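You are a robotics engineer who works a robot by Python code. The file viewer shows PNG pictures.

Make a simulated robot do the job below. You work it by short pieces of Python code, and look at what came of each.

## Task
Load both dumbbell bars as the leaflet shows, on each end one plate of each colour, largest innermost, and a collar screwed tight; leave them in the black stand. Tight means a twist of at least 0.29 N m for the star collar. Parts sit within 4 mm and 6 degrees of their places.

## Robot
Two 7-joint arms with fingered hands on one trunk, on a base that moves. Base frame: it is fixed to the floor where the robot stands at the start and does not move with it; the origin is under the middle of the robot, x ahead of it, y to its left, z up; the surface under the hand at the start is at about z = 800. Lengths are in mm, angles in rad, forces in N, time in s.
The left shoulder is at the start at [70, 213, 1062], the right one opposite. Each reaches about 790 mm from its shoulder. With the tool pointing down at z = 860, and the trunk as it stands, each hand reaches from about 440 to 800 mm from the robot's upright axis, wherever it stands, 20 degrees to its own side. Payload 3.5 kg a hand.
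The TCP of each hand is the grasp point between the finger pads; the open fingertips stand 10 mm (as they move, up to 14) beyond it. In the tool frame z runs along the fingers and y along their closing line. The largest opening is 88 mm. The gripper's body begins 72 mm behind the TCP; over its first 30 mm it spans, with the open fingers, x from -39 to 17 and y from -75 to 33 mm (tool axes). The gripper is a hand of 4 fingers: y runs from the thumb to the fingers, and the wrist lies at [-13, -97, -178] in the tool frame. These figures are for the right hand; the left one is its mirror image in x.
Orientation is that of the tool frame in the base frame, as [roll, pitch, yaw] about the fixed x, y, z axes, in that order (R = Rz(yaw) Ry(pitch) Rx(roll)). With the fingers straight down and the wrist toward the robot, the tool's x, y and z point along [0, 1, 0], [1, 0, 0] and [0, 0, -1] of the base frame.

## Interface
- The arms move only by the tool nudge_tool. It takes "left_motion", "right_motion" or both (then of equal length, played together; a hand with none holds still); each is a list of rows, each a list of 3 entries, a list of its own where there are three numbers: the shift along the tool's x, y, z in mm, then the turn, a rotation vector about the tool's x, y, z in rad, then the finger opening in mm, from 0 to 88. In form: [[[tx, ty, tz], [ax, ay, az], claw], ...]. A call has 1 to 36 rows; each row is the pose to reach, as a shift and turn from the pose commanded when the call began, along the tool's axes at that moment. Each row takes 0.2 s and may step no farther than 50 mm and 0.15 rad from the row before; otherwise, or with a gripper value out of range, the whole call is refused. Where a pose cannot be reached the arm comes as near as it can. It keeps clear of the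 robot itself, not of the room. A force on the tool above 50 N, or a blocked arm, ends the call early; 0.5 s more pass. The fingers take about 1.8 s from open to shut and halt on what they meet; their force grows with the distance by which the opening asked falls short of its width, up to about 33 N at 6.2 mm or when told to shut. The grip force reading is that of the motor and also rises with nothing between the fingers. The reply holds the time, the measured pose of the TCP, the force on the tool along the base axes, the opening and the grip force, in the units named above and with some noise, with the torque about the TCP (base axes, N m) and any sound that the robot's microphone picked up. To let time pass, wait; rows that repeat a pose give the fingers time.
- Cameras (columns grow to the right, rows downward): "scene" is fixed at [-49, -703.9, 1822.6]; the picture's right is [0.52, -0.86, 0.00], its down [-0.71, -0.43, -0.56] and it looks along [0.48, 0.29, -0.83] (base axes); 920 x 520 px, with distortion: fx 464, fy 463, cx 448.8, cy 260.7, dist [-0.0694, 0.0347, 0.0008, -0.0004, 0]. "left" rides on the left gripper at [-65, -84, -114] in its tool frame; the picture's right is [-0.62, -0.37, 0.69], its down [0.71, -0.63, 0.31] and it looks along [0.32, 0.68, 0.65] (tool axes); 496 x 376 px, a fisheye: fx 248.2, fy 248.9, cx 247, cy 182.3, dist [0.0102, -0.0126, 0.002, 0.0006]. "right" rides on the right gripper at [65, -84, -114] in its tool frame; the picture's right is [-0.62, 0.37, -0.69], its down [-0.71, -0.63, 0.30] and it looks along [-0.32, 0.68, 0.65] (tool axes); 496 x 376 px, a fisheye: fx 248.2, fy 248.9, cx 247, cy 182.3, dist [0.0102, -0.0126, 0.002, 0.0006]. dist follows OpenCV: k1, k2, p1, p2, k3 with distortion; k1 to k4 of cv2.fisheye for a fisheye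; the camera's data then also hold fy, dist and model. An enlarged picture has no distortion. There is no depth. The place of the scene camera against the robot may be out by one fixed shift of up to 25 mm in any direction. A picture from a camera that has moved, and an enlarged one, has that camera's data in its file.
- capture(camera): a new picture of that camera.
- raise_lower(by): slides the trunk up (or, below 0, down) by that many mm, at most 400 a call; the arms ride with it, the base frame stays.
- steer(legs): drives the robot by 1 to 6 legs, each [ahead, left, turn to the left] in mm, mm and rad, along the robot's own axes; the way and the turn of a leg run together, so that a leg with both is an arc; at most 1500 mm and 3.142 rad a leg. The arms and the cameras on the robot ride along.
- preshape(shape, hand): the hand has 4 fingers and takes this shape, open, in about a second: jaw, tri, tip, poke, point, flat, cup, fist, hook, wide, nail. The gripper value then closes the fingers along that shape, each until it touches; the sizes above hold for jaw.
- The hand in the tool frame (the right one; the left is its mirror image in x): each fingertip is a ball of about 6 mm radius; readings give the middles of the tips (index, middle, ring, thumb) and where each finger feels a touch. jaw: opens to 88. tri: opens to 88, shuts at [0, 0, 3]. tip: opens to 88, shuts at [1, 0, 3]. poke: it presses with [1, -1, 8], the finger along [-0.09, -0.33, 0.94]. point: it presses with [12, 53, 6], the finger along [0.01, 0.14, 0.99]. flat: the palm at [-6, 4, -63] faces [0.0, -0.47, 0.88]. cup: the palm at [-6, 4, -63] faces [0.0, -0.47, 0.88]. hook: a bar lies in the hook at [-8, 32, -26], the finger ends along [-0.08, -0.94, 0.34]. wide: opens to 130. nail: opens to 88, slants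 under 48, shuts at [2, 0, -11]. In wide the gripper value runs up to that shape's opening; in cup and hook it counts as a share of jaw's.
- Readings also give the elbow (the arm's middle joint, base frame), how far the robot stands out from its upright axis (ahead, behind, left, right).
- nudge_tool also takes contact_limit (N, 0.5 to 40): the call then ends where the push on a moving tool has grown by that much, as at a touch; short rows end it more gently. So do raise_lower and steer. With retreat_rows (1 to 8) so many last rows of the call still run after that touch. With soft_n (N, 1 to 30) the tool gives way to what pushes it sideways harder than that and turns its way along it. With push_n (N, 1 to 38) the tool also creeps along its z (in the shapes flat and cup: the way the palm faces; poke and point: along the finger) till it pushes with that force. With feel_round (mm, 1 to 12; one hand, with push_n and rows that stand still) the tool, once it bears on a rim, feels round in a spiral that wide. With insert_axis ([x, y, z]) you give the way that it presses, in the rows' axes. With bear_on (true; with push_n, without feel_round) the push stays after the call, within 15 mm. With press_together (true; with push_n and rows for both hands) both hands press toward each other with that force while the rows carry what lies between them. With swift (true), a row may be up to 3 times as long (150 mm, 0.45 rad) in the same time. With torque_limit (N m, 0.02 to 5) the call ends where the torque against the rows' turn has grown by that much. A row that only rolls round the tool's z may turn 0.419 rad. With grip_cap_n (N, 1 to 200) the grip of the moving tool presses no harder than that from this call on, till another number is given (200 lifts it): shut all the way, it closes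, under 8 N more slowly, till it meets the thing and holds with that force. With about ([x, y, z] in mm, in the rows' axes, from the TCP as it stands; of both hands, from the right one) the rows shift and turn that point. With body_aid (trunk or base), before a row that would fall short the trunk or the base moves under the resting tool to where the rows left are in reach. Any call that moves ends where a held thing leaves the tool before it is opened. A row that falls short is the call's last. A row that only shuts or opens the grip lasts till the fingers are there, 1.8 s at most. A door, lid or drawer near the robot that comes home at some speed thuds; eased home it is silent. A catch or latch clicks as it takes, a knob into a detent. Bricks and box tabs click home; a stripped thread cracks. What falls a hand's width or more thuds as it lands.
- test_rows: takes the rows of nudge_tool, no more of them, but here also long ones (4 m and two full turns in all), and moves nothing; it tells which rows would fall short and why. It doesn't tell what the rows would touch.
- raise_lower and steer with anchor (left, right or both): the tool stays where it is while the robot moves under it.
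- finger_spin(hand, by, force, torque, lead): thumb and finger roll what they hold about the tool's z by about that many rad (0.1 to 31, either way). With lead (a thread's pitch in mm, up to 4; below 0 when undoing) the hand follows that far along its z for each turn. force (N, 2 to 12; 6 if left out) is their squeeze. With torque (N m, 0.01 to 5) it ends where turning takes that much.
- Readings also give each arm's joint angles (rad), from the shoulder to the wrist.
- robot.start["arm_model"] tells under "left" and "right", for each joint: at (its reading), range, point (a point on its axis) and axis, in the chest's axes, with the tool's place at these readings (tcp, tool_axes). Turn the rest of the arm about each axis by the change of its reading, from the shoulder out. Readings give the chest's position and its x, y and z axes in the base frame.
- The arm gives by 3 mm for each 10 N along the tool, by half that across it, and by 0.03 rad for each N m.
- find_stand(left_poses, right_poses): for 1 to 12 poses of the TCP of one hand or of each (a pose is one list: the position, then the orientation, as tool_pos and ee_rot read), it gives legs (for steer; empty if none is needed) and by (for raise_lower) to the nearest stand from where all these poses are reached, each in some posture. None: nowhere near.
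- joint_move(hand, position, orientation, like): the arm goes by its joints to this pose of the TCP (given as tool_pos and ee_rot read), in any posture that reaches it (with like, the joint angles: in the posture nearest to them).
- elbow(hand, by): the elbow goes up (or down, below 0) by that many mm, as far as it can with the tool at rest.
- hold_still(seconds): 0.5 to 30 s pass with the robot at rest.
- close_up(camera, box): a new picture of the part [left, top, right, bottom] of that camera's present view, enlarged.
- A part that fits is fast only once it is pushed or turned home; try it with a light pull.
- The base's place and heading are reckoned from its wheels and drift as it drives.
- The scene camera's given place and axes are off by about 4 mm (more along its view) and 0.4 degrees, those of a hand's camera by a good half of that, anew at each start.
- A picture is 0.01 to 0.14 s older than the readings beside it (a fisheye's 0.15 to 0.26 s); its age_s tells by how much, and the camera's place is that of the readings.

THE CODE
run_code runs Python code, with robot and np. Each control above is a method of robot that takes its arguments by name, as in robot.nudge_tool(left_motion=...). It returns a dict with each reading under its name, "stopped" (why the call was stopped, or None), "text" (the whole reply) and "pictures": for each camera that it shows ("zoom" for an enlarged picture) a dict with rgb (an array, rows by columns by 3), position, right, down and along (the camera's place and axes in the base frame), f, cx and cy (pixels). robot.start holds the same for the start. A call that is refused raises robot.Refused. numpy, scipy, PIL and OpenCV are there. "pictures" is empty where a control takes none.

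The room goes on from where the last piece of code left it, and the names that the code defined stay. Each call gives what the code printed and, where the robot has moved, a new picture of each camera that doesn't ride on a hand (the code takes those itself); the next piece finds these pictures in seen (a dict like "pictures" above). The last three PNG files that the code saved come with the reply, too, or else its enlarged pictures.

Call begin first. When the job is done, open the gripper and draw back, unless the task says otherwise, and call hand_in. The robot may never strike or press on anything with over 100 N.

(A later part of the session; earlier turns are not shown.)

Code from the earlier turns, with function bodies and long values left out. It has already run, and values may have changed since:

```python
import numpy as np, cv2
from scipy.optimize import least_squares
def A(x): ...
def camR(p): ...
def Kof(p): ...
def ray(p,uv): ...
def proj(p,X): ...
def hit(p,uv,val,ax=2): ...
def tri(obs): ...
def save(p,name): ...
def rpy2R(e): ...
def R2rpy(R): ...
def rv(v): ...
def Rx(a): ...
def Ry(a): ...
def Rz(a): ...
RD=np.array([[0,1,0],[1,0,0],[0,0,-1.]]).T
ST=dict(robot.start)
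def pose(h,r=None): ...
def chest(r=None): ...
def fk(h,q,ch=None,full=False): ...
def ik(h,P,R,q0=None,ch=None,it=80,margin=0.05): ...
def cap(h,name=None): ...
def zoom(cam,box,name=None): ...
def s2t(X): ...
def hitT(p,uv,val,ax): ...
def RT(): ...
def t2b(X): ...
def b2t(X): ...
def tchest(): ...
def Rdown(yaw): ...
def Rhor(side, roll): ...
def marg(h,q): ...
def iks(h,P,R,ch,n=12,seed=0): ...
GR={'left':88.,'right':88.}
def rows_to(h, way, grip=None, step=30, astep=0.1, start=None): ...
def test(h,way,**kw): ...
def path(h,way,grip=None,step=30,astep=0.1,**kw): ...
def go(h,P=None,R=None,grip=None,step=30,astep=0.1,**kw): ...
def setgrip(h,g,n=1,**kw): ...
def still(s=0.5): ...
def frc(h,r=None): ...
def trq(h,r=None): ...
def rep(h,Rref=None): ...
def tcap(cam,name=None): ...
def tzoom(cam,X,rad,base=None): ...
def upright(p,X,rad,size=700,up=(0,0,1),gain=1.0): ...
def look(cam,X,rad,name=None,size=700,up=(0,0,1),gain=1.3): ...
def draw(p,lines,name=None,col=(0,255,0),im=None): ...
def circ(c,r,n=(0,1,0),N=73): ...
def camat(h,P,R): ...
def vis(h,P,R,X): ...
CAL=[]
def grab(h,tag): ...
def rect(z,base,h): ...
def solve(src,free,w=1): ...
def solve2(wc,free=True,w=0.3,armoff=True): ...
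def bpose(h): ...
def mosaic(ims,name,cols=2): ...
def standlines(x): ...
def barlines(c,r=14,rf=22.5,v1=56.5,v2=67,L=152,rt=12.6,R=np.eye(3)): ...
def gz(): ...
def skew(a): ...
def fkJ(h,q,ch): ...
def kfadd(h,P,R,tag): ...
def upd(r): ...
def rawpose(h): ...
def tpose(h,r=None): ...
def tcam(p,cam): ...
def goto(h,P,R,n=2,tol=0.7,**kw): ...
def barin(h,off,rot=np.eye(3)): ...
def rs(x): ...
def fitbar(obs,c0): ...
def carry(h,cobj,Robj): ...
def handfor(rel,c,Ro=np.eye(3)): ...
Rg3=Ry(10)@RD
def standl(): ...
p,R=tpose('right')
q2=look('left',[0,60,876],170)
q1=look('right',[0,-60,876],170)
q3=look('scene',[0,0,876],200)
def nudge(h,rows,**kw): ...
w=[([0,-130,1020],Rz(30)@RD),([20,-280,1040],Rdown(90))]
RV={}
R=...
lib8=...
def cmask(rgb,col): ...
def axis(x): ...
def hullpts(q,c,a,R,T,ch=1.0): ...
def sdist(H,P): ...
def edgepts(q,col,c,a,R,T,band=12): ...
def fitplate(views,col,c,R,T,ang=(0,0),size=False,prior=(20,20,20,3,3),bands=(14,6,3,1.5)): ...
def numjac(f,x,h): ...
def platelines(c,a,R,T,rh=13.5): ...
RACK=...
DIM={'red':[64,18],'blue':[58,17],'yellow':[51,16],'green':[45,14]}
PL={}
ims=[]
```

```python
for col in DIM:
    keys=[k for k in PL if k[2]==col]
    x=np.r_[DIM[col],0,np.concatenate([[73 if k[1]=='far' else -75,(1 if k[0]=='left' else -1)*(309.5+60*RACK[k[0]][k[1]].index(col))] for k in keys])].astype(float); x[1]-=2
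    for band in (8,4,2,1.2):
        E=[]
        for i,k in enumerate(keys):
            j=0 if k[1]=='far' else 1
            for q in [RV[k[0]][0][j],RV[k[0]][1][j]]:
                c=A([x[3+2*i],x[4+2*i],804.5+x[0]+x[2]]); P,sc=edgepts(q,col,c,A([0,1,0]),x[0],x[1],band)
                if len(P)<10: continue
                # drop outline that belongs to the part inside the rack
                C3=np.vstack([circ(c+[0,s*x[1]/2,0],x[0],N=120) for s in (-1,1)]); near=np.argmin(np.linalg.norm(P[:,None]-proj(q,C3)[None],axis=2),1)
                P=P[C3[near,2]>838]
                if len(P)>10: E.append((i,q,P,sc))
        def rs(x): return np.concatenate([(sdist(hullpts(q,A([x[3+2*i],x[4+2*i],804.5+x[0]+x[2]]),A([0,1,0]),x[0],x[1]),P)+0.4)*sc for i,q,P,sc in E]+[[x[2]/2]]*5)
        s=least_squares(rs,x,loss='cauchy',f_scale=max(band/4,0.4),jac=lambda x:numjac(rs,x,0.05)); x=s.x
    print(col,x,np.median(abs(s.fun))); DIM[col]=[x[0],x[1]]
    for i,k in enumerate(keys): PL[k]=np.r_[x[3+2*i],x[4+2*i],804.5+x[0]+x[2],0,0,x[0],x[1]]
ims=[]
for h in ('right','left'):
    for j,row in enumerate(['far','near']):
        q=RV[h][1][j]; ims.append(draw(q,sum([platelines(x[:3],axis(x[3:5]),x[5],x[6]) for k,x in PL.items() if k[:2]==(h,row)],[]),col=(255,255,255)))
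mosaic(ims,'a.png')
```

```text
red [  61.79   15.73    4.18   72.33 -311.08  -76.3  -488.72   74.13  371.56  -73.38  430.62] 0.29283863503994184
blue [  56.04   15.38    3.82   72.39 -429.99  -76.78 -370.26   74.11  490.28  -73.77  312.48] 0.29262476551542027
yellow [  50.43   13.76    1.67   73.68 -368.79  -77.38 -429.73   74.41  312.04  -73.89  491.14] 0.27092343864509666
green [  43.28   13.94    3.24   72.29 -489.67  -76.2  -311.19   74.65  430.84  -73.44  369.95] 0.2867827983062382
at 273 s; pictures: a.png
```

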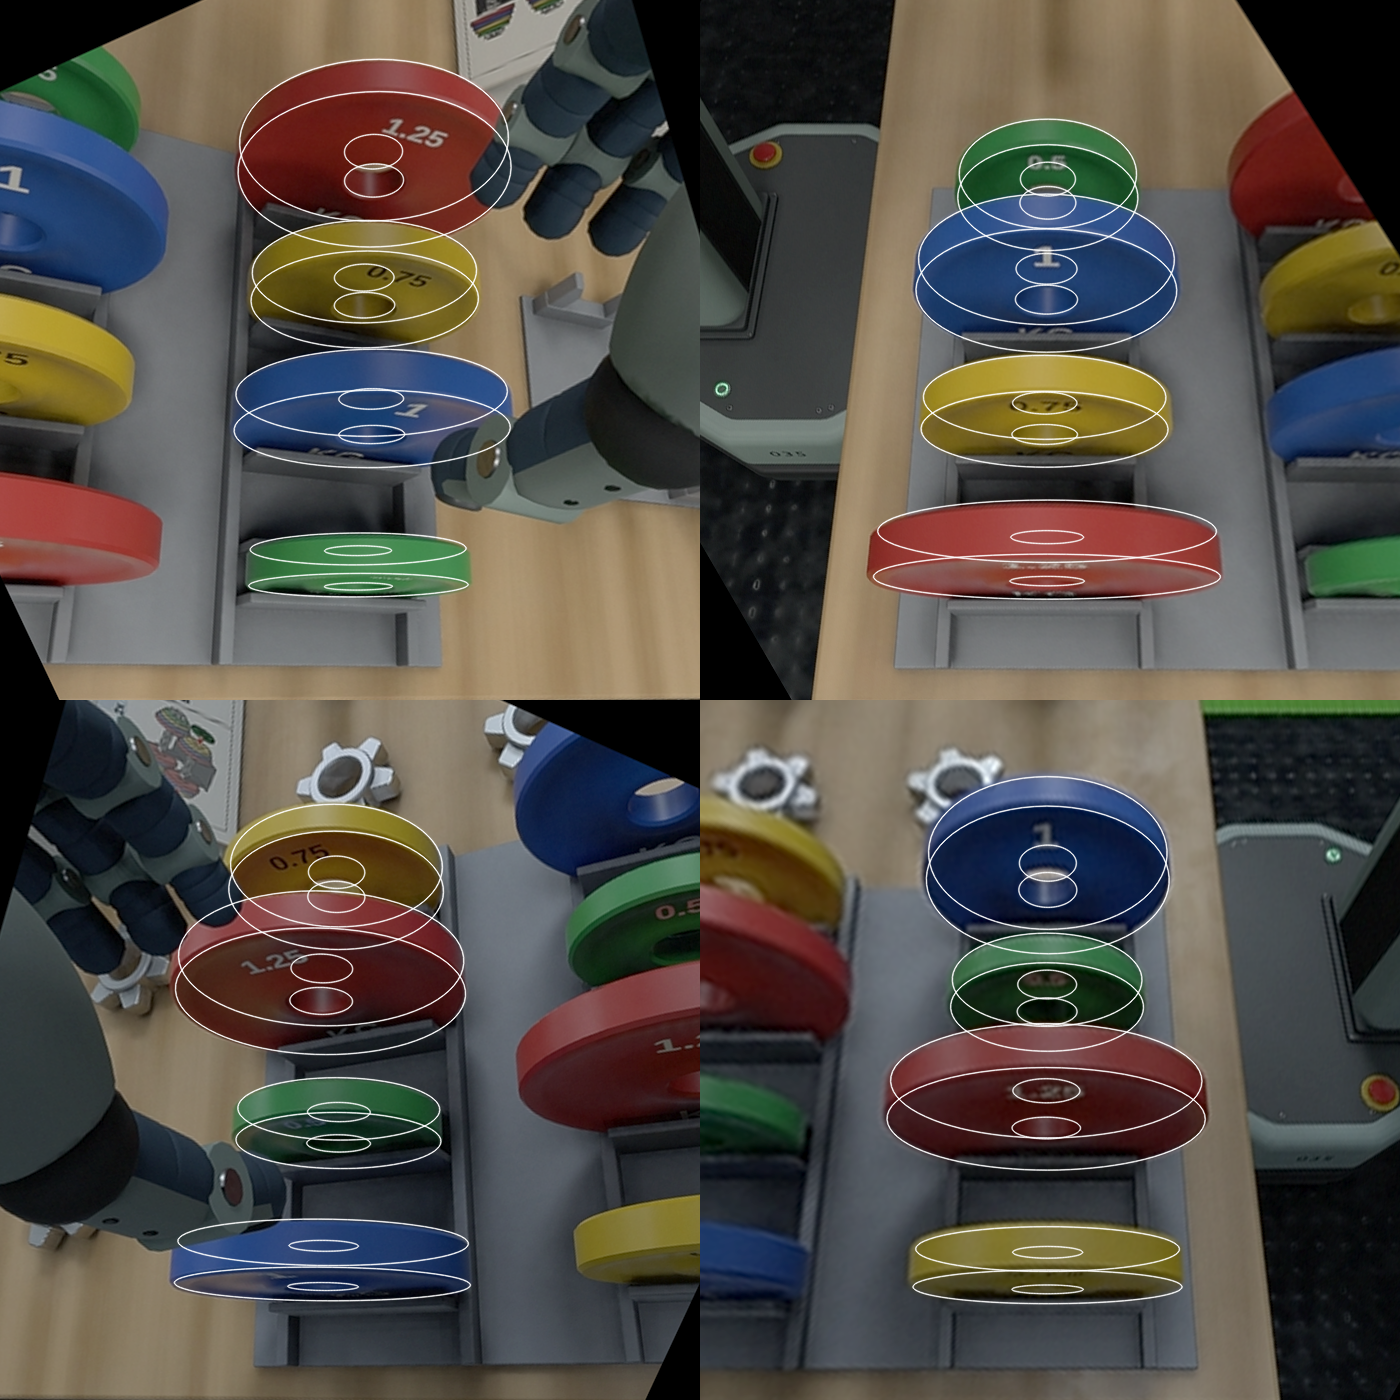

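```python
DIM={'red':[62.7,15],'blue':[56.8,14.6],'yellow':[50.8,13.8],'green':[43.8,13]}
go('right',[0,-60,1040],Rdown(90)); go('left',[120,200,1010],Rdown(-150+40)); still(); rep('left'); rep('right')
ims=[]
for sh in ['tri','tip','jaw']:
    r=upd(robot.preshape(shape=sh,hand='right')); print(sh,ST['right_fingertips'])
    for g_ in (40,15):
        setgrip('right',g_); print(g_,ST['right_finger_gap'],ST['right_fingertips'])
    ims.append(look('left',tpose('right')[0]+[0,0,35],110,size=500)); ims.append(look('right',tpose('right')[0]+[0,0,20],70,size=500))
mosaic(ims[0::2]+ims[1::2],'a.png',3)
```

```text
>> right joints allow a turn about the tool's z of: [2.967, -1.92]
  >> left joints allow a turn about the tool's z of: [2.269, -3.84]
left p=[ 119.95  199.48 1010.32] y=[-0.34 -0.94 -0.  ] z=[ 0.01  0.   -1.  ] F [-0.42  0.93  0.9 ] T [ 0.   -0.01  0.05] gap 49.3 gf 0.0 q [ 2.09  0.47  0.68  1.19  0.58 -1.22 -2.37] elb [-102.  339. 1293.] chz 1182.2
right p=[   0.78  -62.14 1038.56] y=[ 0.    1.   -0.01] z=[ 0.   -0.01 -1.  ] F [ 0.34 -0.13 -0.1 ] T [-0.02  0.03  0.  ] gap 49.9 gf 0.0 q [ 2.25  0.7   0.99  2.02  0.54 -0.51 -1.58] elb [-147. -378. 1320.] chz 1182.2
tri [[5.9, 49.3, 2.9], [-6.3, 48.9, 3.0], [-21.5, -5.5, -45.8], [0.2, -49.5, 0.6]]
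  >> right joints allow a turn about the tool's z of: [2.967, -1.92]
40 38.8 [[6.9, 26.2, 3.8], [-6.4, 26.2, 5.1], [-21.4, -6.2, -45.9], [0.0, -26.9, 2.2]]
  >> right joints allow a turn about the tool's z of: [2.967, -1.92]
15 14.8 [[6.3, 12.9, 3.9], [-7.5, 13.8, 3.5], [-20.6, -6.1, -47.3], [0.0, -14.1, 1.9]]
tip [[1.0, 47.8, 1.9], [-7.2, -3.9, -36.2], [-20.6, -6.1, -47.3], [0.3, -48.9, 2.3]]
  >> right joints allow a turn about the tool's z of: [2.967, -1.92]
40 40.6 [[0.0, 26.1, 3.2], [-8.7, -3.1, -38.5], [-21.2, -6.3, -45.4], [0.0, -27.1, 3.9]]
  >> right joints allow a turn about the tool's z of: [2.967, -1.92]
15 14.0 [[0.4, 13.3, 4.1], [-6.7, -3.1, -39.8], [-21.1, -5.9, -46.8], [0.4, -15.5, 3.4]]
jaw [[4.7, 49.0, 1.6], [-9.1, 44.9, 3.0], [-23.0, 44.8, 1.3], [0.4, -49.7, 2.1]]
  >> right joints allow a turn about the tool's z of: [2.967, -1.92]
40 40.0 [[5.1, 25.8, 2.8], [-8.6, 26.3, 2.3], [-22.9, 26.8, -0.6], [-0.4, -26.5, 2.2]]
  >> right joints allow a turn about the tool's z of: [2.967, -1.92]
15 13.9 [[5.3, 12.6, 2.9], [-9.4, 13.6, 4.4], [-23.3, 13.9, 0.2], [-0.2, -13.8, 1.8]]
at 293 s; pictures: scene, a.png
```

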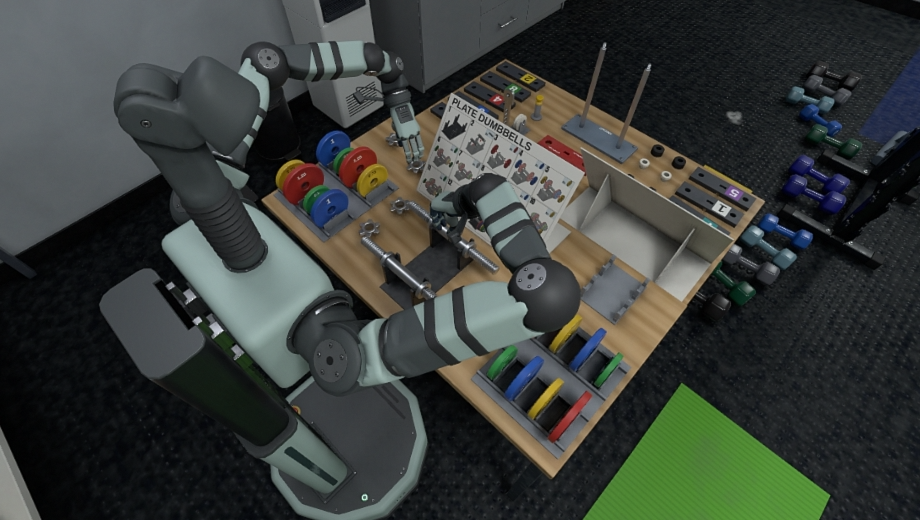

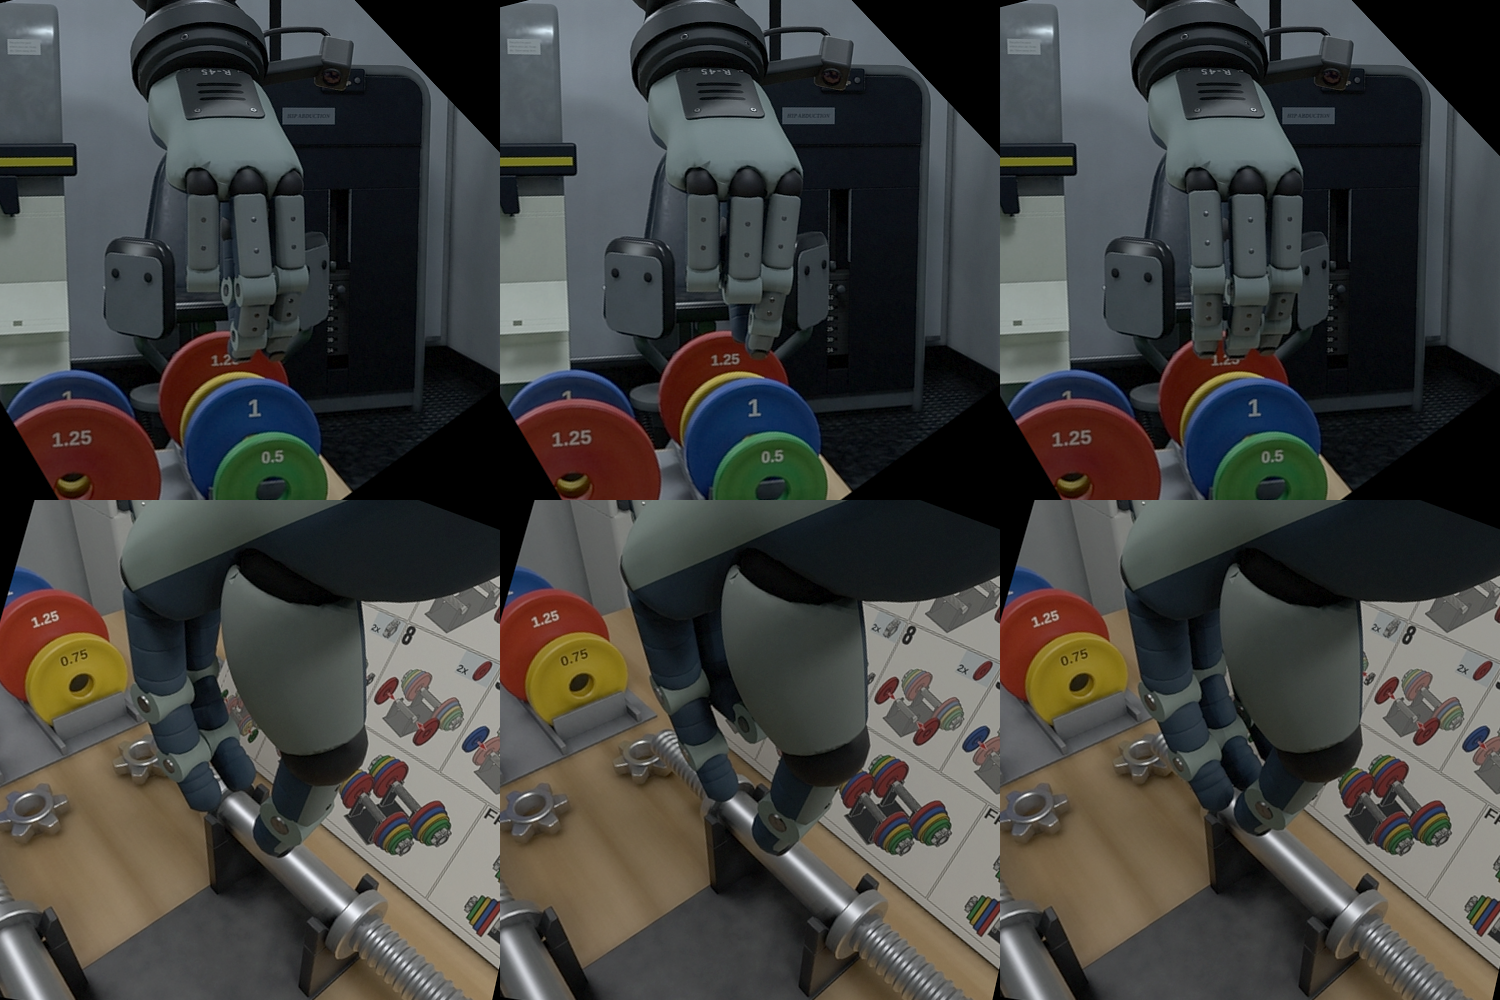

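```python
def nudge(h,rows,**kw):
    r=upd(robot.nudge_tool(**{h+'_motion':rows},**kw)); GR[h]=rows[-1][2]
    if r['stopped']: print('STOPPED',h,r['stopped'][:110])
    for l in r['text'].split('\n'):
        if not l.startswith(('left_','right_','time_s','trunk','robot x','stands out','chest','stopped')) and 'joints allow a turn' not in l: print('  >>',l)
    return r
SG={'right':-1,'left':1}; RP={h:Rdown(-SG[h]*90) for h in SG}
def shape(h,s):
    upd(robot.preshape(shape=s,hand=h)); GR[h]=130. if s=='wide' else 88.
go('left',[40,260,1030],RP['left']); shape('left','tri'); setgrip('left',38)
shape('right','tri'); setgrip('right',38)
h='right'; col='red'; x=PL[h,'far',col]; top=x[2]+x[5]
P=A([x[0],x[1],top-16])
go(h,[P[0],P[1],990],RP[h]); goto(h,P+[0,0,40],RP[h]); r=go(h,P,RP[h],step=8,contact_limit=6); still(); rep(h,RP[h])
q0=look(h,x[:3]+[0,0,10],85)
setgrip(h,0); still(); rep(h,RP[h]); print(ST[h+'_touch'],ST[h+'_fingertips'])
p,R=tpose(h); go(h,p+[0,0,45],RP[h],step=7); r=still(); rep(h,RP[h]); print(r[h+'_mean force'],ST[h+'_touch'],ST[h+'_fingertips'])
q1=look(h,x[:3]+[0,0,55],85)
mosaic([draw(q0,platelines(x[:3],A([0,1,0]),*DIM[col])),q1],'a.png')
```

```text
right p=[  73.08 -312.13  918.07] rerr(deg)=[-0.21 -0.26 -0.24] F [ 0.25 -1.07 -0.1 ] T [ 0.    0.   -0.05] gap 36.7 gf 0.1 q [ 2.08  0.89  0.55  1.42  0.51 -0.92 -2.34] elb [-160. -427. 1253.] chz 1179.7
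right p=[  71.88 -311.21  916.63] rerr(deg)=[-0.07 -0.14 -0.26] F [ 0.38  1.01 -0.6 ] T [0.04 0.02 0.02] gap 9.3 gf 33.4 q [ 2.08  0.89  0.55  1.42  0.51 -0.92 -2.33] elb [-160. -427. 1256.] chz 1179.7
[[6.6, 8.5, 2.8], [-9.4, 8.0, 3.2], None, [0.7, -8.3, 1.9]] [[7.0, 10.8, 2.7], [-9.7, 11.9, 2.4], [-20.7, -6.0, -52.9], [0.9, -11.4, 1.6]]
right p=[  71.77 -310.69  963.8 ] rerr(deg)=[-0.09  0.17  0.28] F [ -0.52  -0.43 -11.2 ] T [-0.    0.02 -0.02] gap 8.1 gf 33.0 q [ 2.22  0.88  0.52  1.45  0.58 -0.98 -2.32] elb [-170. -425. 1280.] chz 1180.2
[0.13, -0.17, -12.1] [[6.8, 7.7, 3.1], [-9.2, 8.8, 2.7], None, [0.1, -7.8, 1.9]] [[7.0, 10.8, 2.7], [-9.7, 11.9, 2.4], [-21.0, -3.6, -55.1], [0.9, -11.4, 1.6]]
at 312 s; pictures: scene, a.png
```

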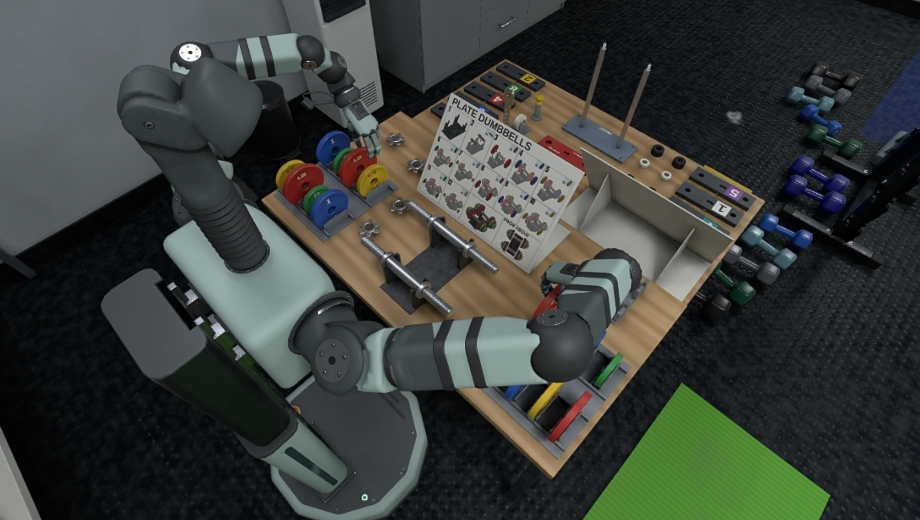

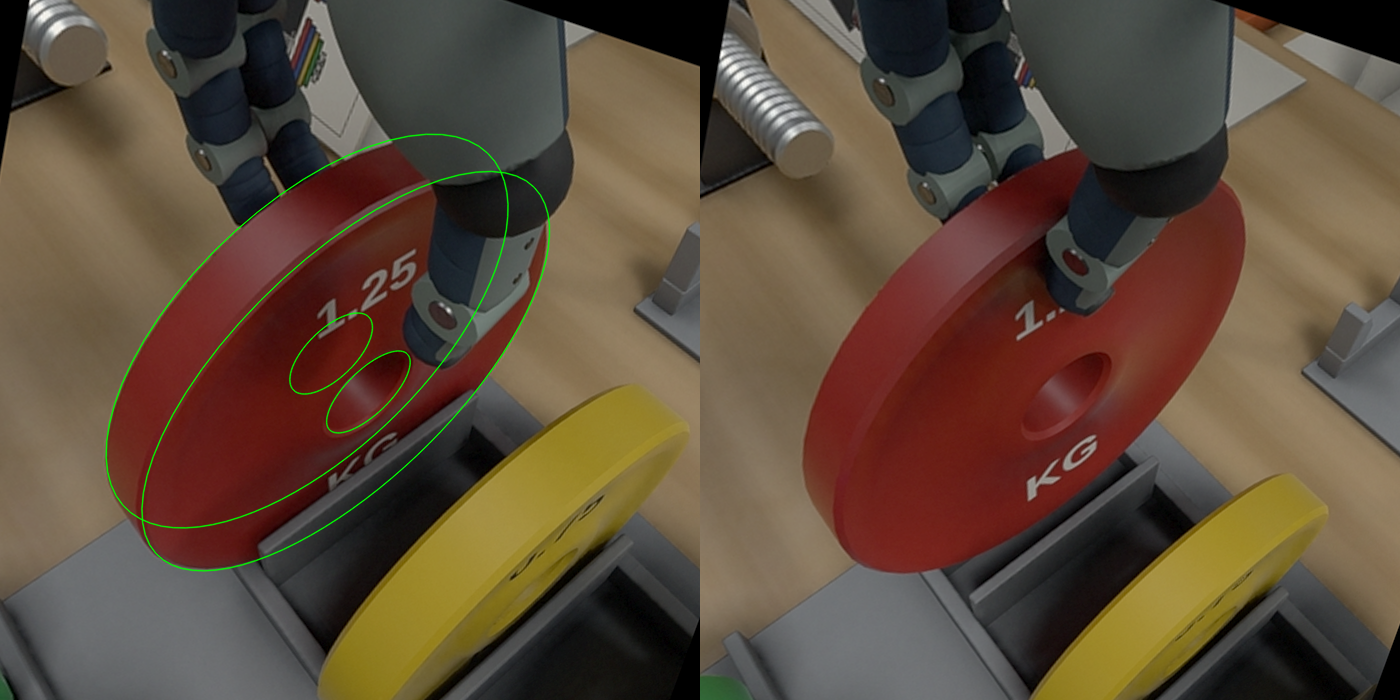

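```python
lib9=r'''
def inhand(h,col,rel=None,show=True):
    p,R=tpose(h); R_,T_=DIM[col]
    c=p+R@(rel[0] if rel else A([0,0,R_-16])); a0=(R@rel[1] if rel else R@RP[h].T)@[0,1,0]
    q=look(h,c,R_+18,size=800); p,R=q['src']['tool']
    ang=(np.degrees(np.arctan2(-a0[0],a0[1])),np.degrees(np.arcsin(a0[2])))
    x0=np.r_[c,ang]; x=x0.copy(); pr=A([6,6,6,4,4])
    for band in (8,3,1.5,0.8):
        P,sc=edgepts(q,col,x[:3],axis(x[3:5]),R_,T_,band)
        def rs(x):
            a=axis(x[3:5]); ty=(p+R@[0,0,2.5]-x[:3])@a
            return np.r_[(sdist(hullpts(q,x[:3],a,R_,T_),P)+0.4)*sc,(x-x0)/pr*0.3,[(ty-TY[h])*0.25]*12]
        s=least_squares(rs,x,loss='cauchy',f_scale=max(band/4,0.25),jac=lambda x:numjac(rs,x,0.03)); x=s.x
    Ro=Rz(x[3])@Rx(x[4]); rel=(R.T@(x[:3]-p),R.T@Ro)
    print(' plate',x,'in tool',rel[0],'n',len(P),'med %.2f'%np.median(abs(s.fun[:len(P)])),'ty %.2f'%((p+R@[0,0,2.5]-x[:3])@axis(x[3:5])))
    q['ov']=draw(q,platelines(x[:3],axis(x[3:5]),R_,T_)); q['x']=x
    return rel,q
def findend(h,E,sg,rng=5,rad=30,cam=None):
    # E: guess of the end face's centre; z is kept, u and v are searched
    q=look(cam or h,E,rad,size=500); g=cv2.GaussianBlur(q['rgb'].astype(np.float32),(0,0),1.2)
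    gx=cv2.Sobel(g,cv2.CV_32F,1,0); gy=cv2.Sobel(g,cv2.CV_32F,0,1)
    def score(c,r):
        uv=proj(q,circ(c,r,N=91)); t=np.roll(uv[:-1],-1,0)-np.roll(uv[:-1],1,0); n=np.c_[t[:,1],-t[:,0]]; n/=np.linalg.norm(n,axis=1)[:,None]
        m=uv[:-1].astype(np.float32); sx=cv2.remap(gx,m[:,0:1].copy(),m[:,1:2].copy(),cv2.INTER_LINEAR)[:,0]; sy=cv2.remap(gy,m[:,0:1].copy(),m[:,1:2].copy(),cv2.INTER_LINEAR)[:,0]
        v=np.linalg.norm(sx*n[:,0:1]+sy*n[:,1:2],axis=1)
        ins=proj(q,np.vstack([circ(c,r*f,N=31) for f in (0.88,0.7)])).astype(np.float32)
        gi=np.hypot(np.linalg.norm(cv2.remap(gx,ins[:,0:1].copy(),ins[:,1:2].copy(),cv2.INTER_LINEAR)[:,0],axis=1),np.linalg.norm(cv2.remap(gy,ins[:,0:1].copy(),ins[:,1:2].copy(),cv2.INTER_LINEAR)[:,0],axis=1))
        return np.mean(np.sqrt(v))-np.mean(np.sqrt(gi))
    best=A(E).copy()
    for st,n in ((0.5,int(rng*2)),(0.15,4)):
        C=[best+[i*st,j*st,0] for i in range(-n,n+1) for j in range(-n,n+1)]; S=[score(c,RF) for c in C]; best=C[int(np.argmax(S))]
    q['ov']=draw(q,[circ(best,RF),circ(best-[0,sg*1.8,0],12.7)]); print(' end',best,'score %.1f'%max(S)); q['score']=max(S)
    return best,q
'''
open('lib9.py','w').write(lib9); exec(lib9)
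TY={'right':0.,'left':0.}; RF=10.7; ZB=876.7
path(h,[([74,-265,964],RP[h]),([78,-250,926],RP[h])],step=15); still(); rep(h,RP[h])
rel,qa=inhand(h,col)
E,qe=findend(h,[78.5,-152.5,ZB],-1)
save(qa['ov'],'a.png'); mosaic([qe['ov'],qe],'b.png')
```

```text
right p=[  77.71 -249.42  925.74] rerr(deg)=[-0.08  0.14  0.32] F [  1.1   -0.77 -12.4 ] T [0.04 0.01 0.02] gap 8.2 gf 32.7 q [ 2.04  0.85  0.69  1.52  0.54 -0.8  -2.22] elb [-148. -416. 1261.] chz 1182.2
 plate [  77.87 -249.94  876.95    0.52   -0.96] in tool [-0.46 -0.44 48.78] n 382 med 0.10 ty -0.25
 end [  79.   -153.15  876.7 ] score 5.7
at 314 s; pictures: scene, a.png, b.png
```

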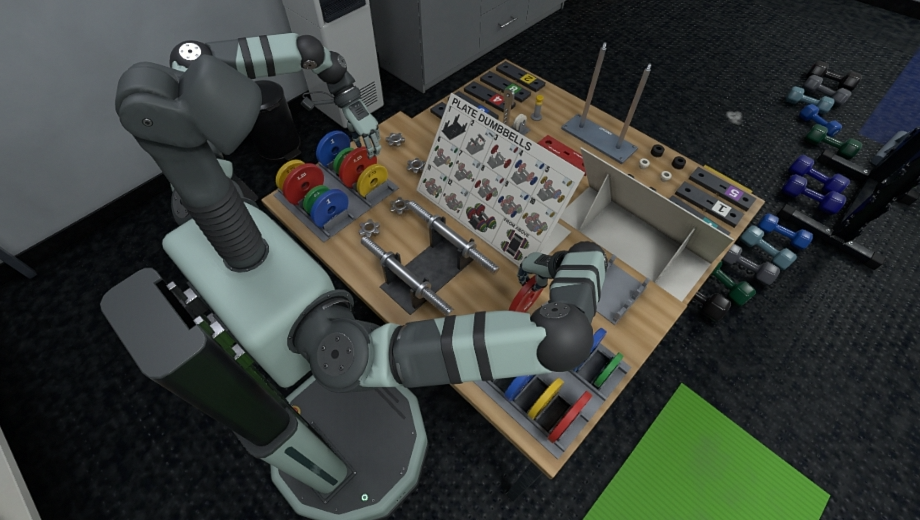

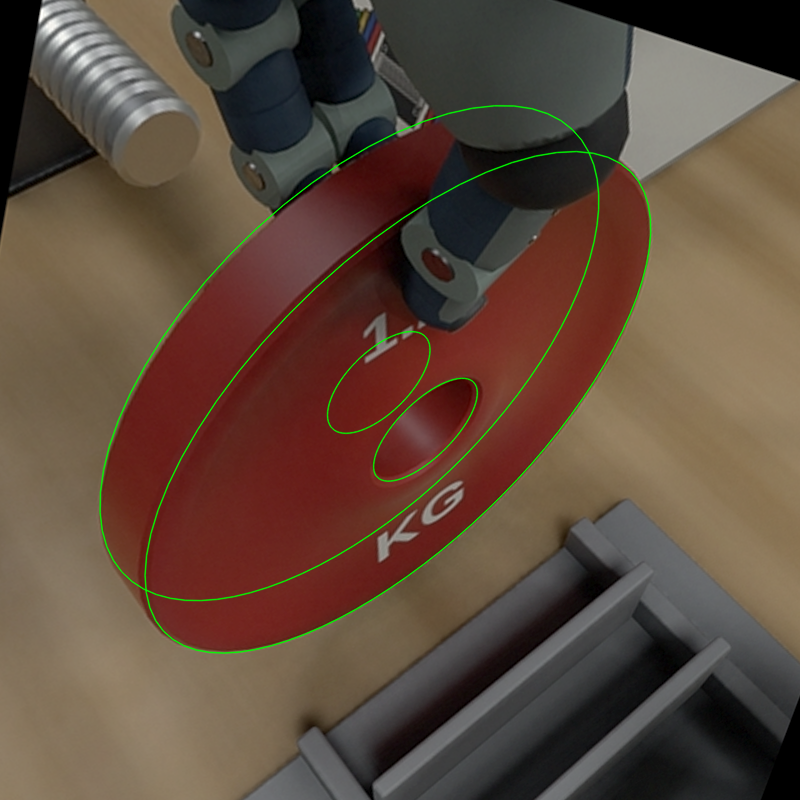

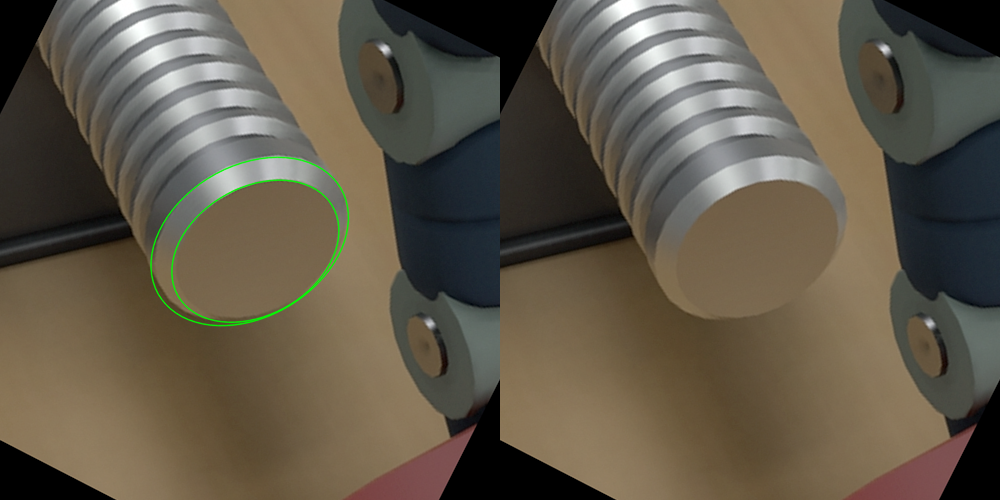

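```python
RF=10.4
E,qe=findend(h,E,-1)
go('left',[150,70,1010],RP['left'])
P,R=handfor(rel,E+[0,-7.5-4,0]); goto(h,P,R,step=12,tol=0.5); still(); rep(h,R)
p,R=tpose(h); c=p+R@rel[0]; a=R@rel[1]@[0,1,0]; print(c,a)
q1=look('left',E,35); q2=look('scene',E,60); q3=look('right',E,50)
L=platelines(c,a,*DIM[col])
mosaic([draw(q,[circ(E-[0,-2,0],12.4)],col=(255,255,0),im=draw(q,L)) for q in (q1,q2,q3)]+[q1],'a.png')
```

```text
end [  79.35 -152.8   876.7 ] score 7.3
right p=[  78.66 -164.57  925.02] rerr(deg)=[-0.05  0.2   0.18] F [  0.18   0.56 -11.4 ] T [-0.03  0.    0.02] gap 8.2 gf 33.6 q [ 1.98  0.74  0.81  1.62  0.47 -0.65 -2.02] elb [-123. -391. 1254.] chz 1182.2
[  78.81 -164.33  876.25] [-0.  1. -0.]
at 321 s; pictures: scene, a.png
```

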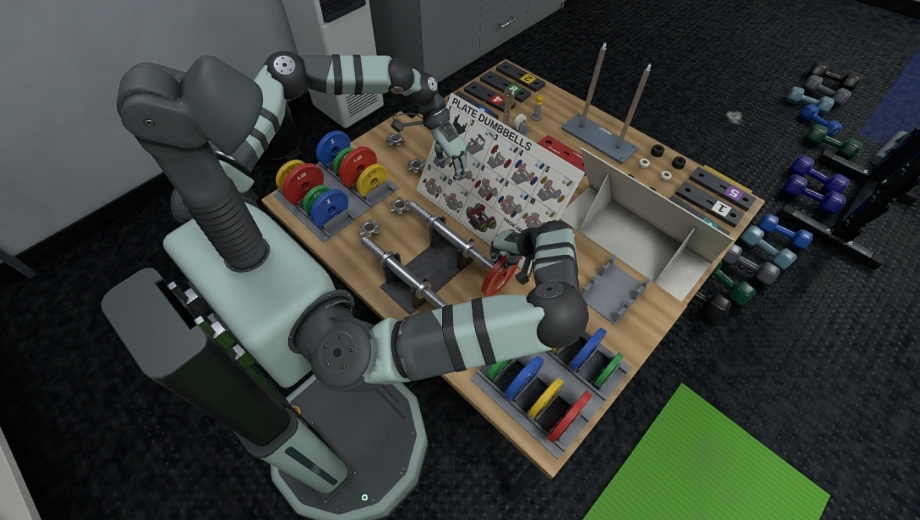

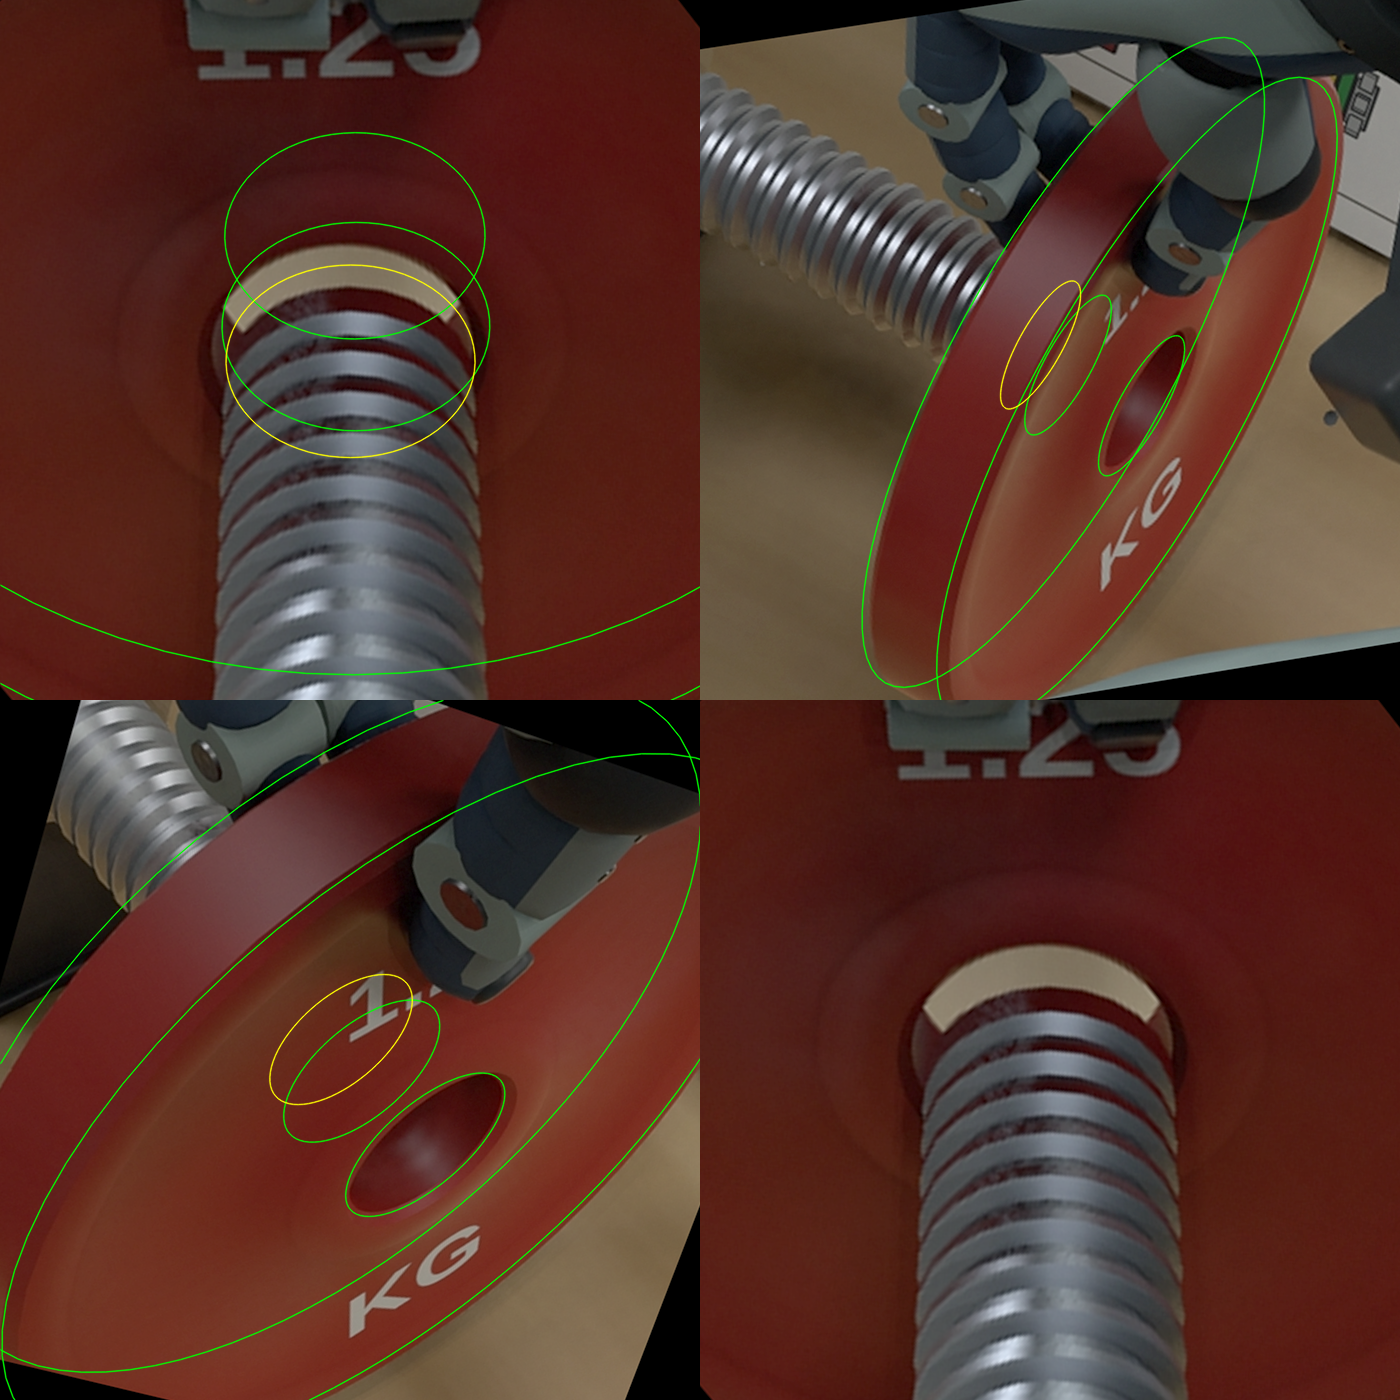

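```python
def pc(h,rel):
    p,R=tpose(h); return p+R@rel[0]
def mf(h): return A(still()[h+'_mean force'])@RT()
for vt in (-152,-140,-120):
    P,R=handfor(rel,[E[0]-0.6,vt,ZB]); r=go(h,P,R,step=2,contact_limit=4); print(pc(h,rel),mf(h),trq(h))
    if r['stopped']: break
rel2,qa=inhand(h,col,rel)
q1=look('left',pc(h,rel),45)
mosaic([cv2.resize(qa['ov'],(700,700)),q1],'a.png')
```

```text
[  79.39 -151.49  878.01] [  0.27  -0.33 -11.8 ] [-0.    0.01 -0.02]
STOPPED right stopped in row 7 (right hand): the force on the tool changed by as much as was asked; the commanded pose now l
[  79.24 -141.9   878.32] [-0.11  0.37 -8.8 ] [ 0.04  0.02 -0.01]
 plate [  78.92 -143.74  879.23    1.83   -0.44] in tool [-0.17 -1.94 47.93] n 395 med 0.17 ty 0.87
at 326 s; pictures: scene, a.png
```

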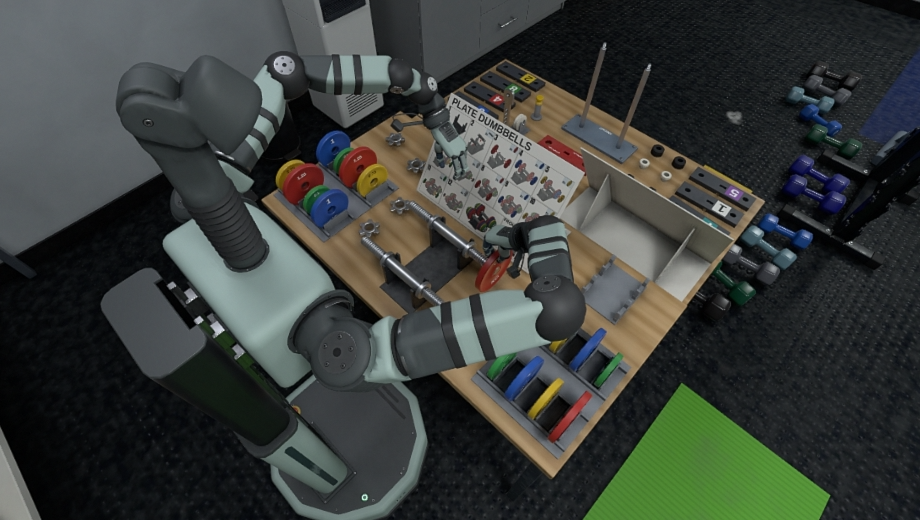

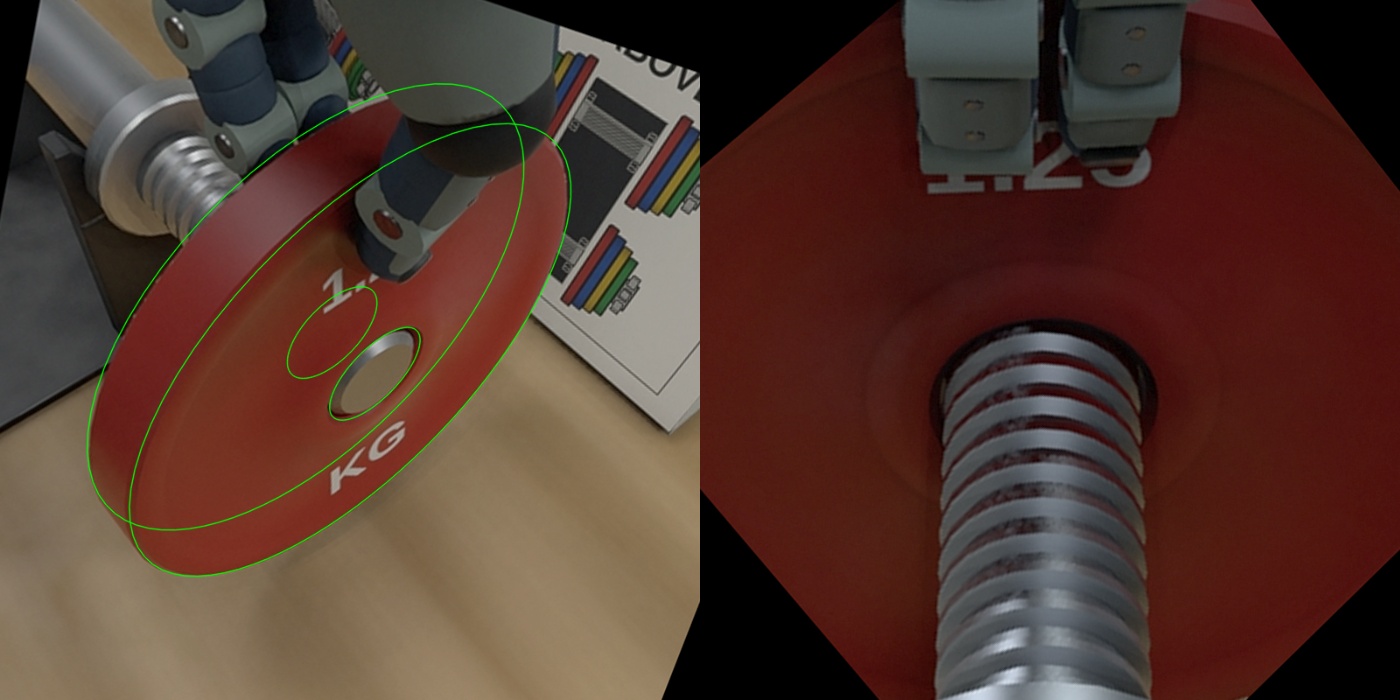

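```python
def rmove(h,d,step=2.5,rot=None,about=None,grip=None,**kw):
    p,R=tpose(h); d=A(d); w=np.zeros(3) if rot is None else A(rot)
    n=max(1,int(np.ceil(max(np.linalg.norm(d)/step,np.linalg.norm(w)/0.08))))
    rows=[]
    for i in range(1,n+1):
        s=i/n; dd=d*s
        if about is not None: dd=dd+(rv(w*s)-np.eye(3))@(p-about)
        rows.append([(R.T@dd).tolist(),(R.T@w*s).tolist(),float(GR[h] if grip is None else grip)])
    return nudge(h,rows,**kw)
def slide(h,rel,W,vgoal,lim=6,stepv=12,maxn=14):
    sg=SG[h]; F=mf(h); stops=0
    for i in range(maxn):
        c=pc(h,rel); rem=(c[1]-vgoal)*sg
        if rem<1.0: break
        dz=np.clip((F[2]+W-0.5)/3.3*0.7,-1.2,1.2); du=np.clip(F[0]/6.7*0.8,-1,1)
        r=rmove(h,[du,-sg*min(stepv,rem),dz],contact_limit=lim); F=mf(h); c2=pc(h,rel)
        print('  ',c2,F,trq(h))
        if F[1]*sg>4 or (r['stopped'] and (c[1]-c2[1])*sg<2.5): 
            stops+=1
            if stops>=2 or F[1]*sg>4: break
    return pc(h,rel),F
c,F=slide(h,rel,12.1,-75.5)
rel2,qa=inhand(h,col,rel)
q1=look('left',pc(h,rel),80); q2=look('scene',pc(h,rel),90)
mosaic([cv2.resize(qa['ov'],(700,700)),q1,q2],'a.png')
```

```text
[  79.22 -131.92  878.38] [ 0.79 -1.21 -8.74] [-0.   -0.04 -0.03]
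   [  79.71 -119.28  878.6 ] [ 0.64 -0.49 -9.29] [-0.01  0.02 -0.02]
   [  79.52 -107.72  878.82] [ 0.64 -0.99 -9.17] [ 0.   -0.01  0.01]
   [ 80.23 -94.06 879.4 ] [-0.16 -0.66 -8.97] [-0.    0.01  0.01]
   [ 79.58 -82.88 879.24] [-0.13 -0.89 -8.96] [-0.02  0.01 -0.01]
   [ 80.1  -75.66 880.39] [-0.1  -1.46 -6.78] [-0.03 -0.01  0.01]
 plate [ 78.89 -78.56 878.71  -1.46  -1.46] in tool [ 0.88 -3.19 50.13] n 393 med 0.15 ty 1.33
at 337 s; pictures: scene, a.png
```

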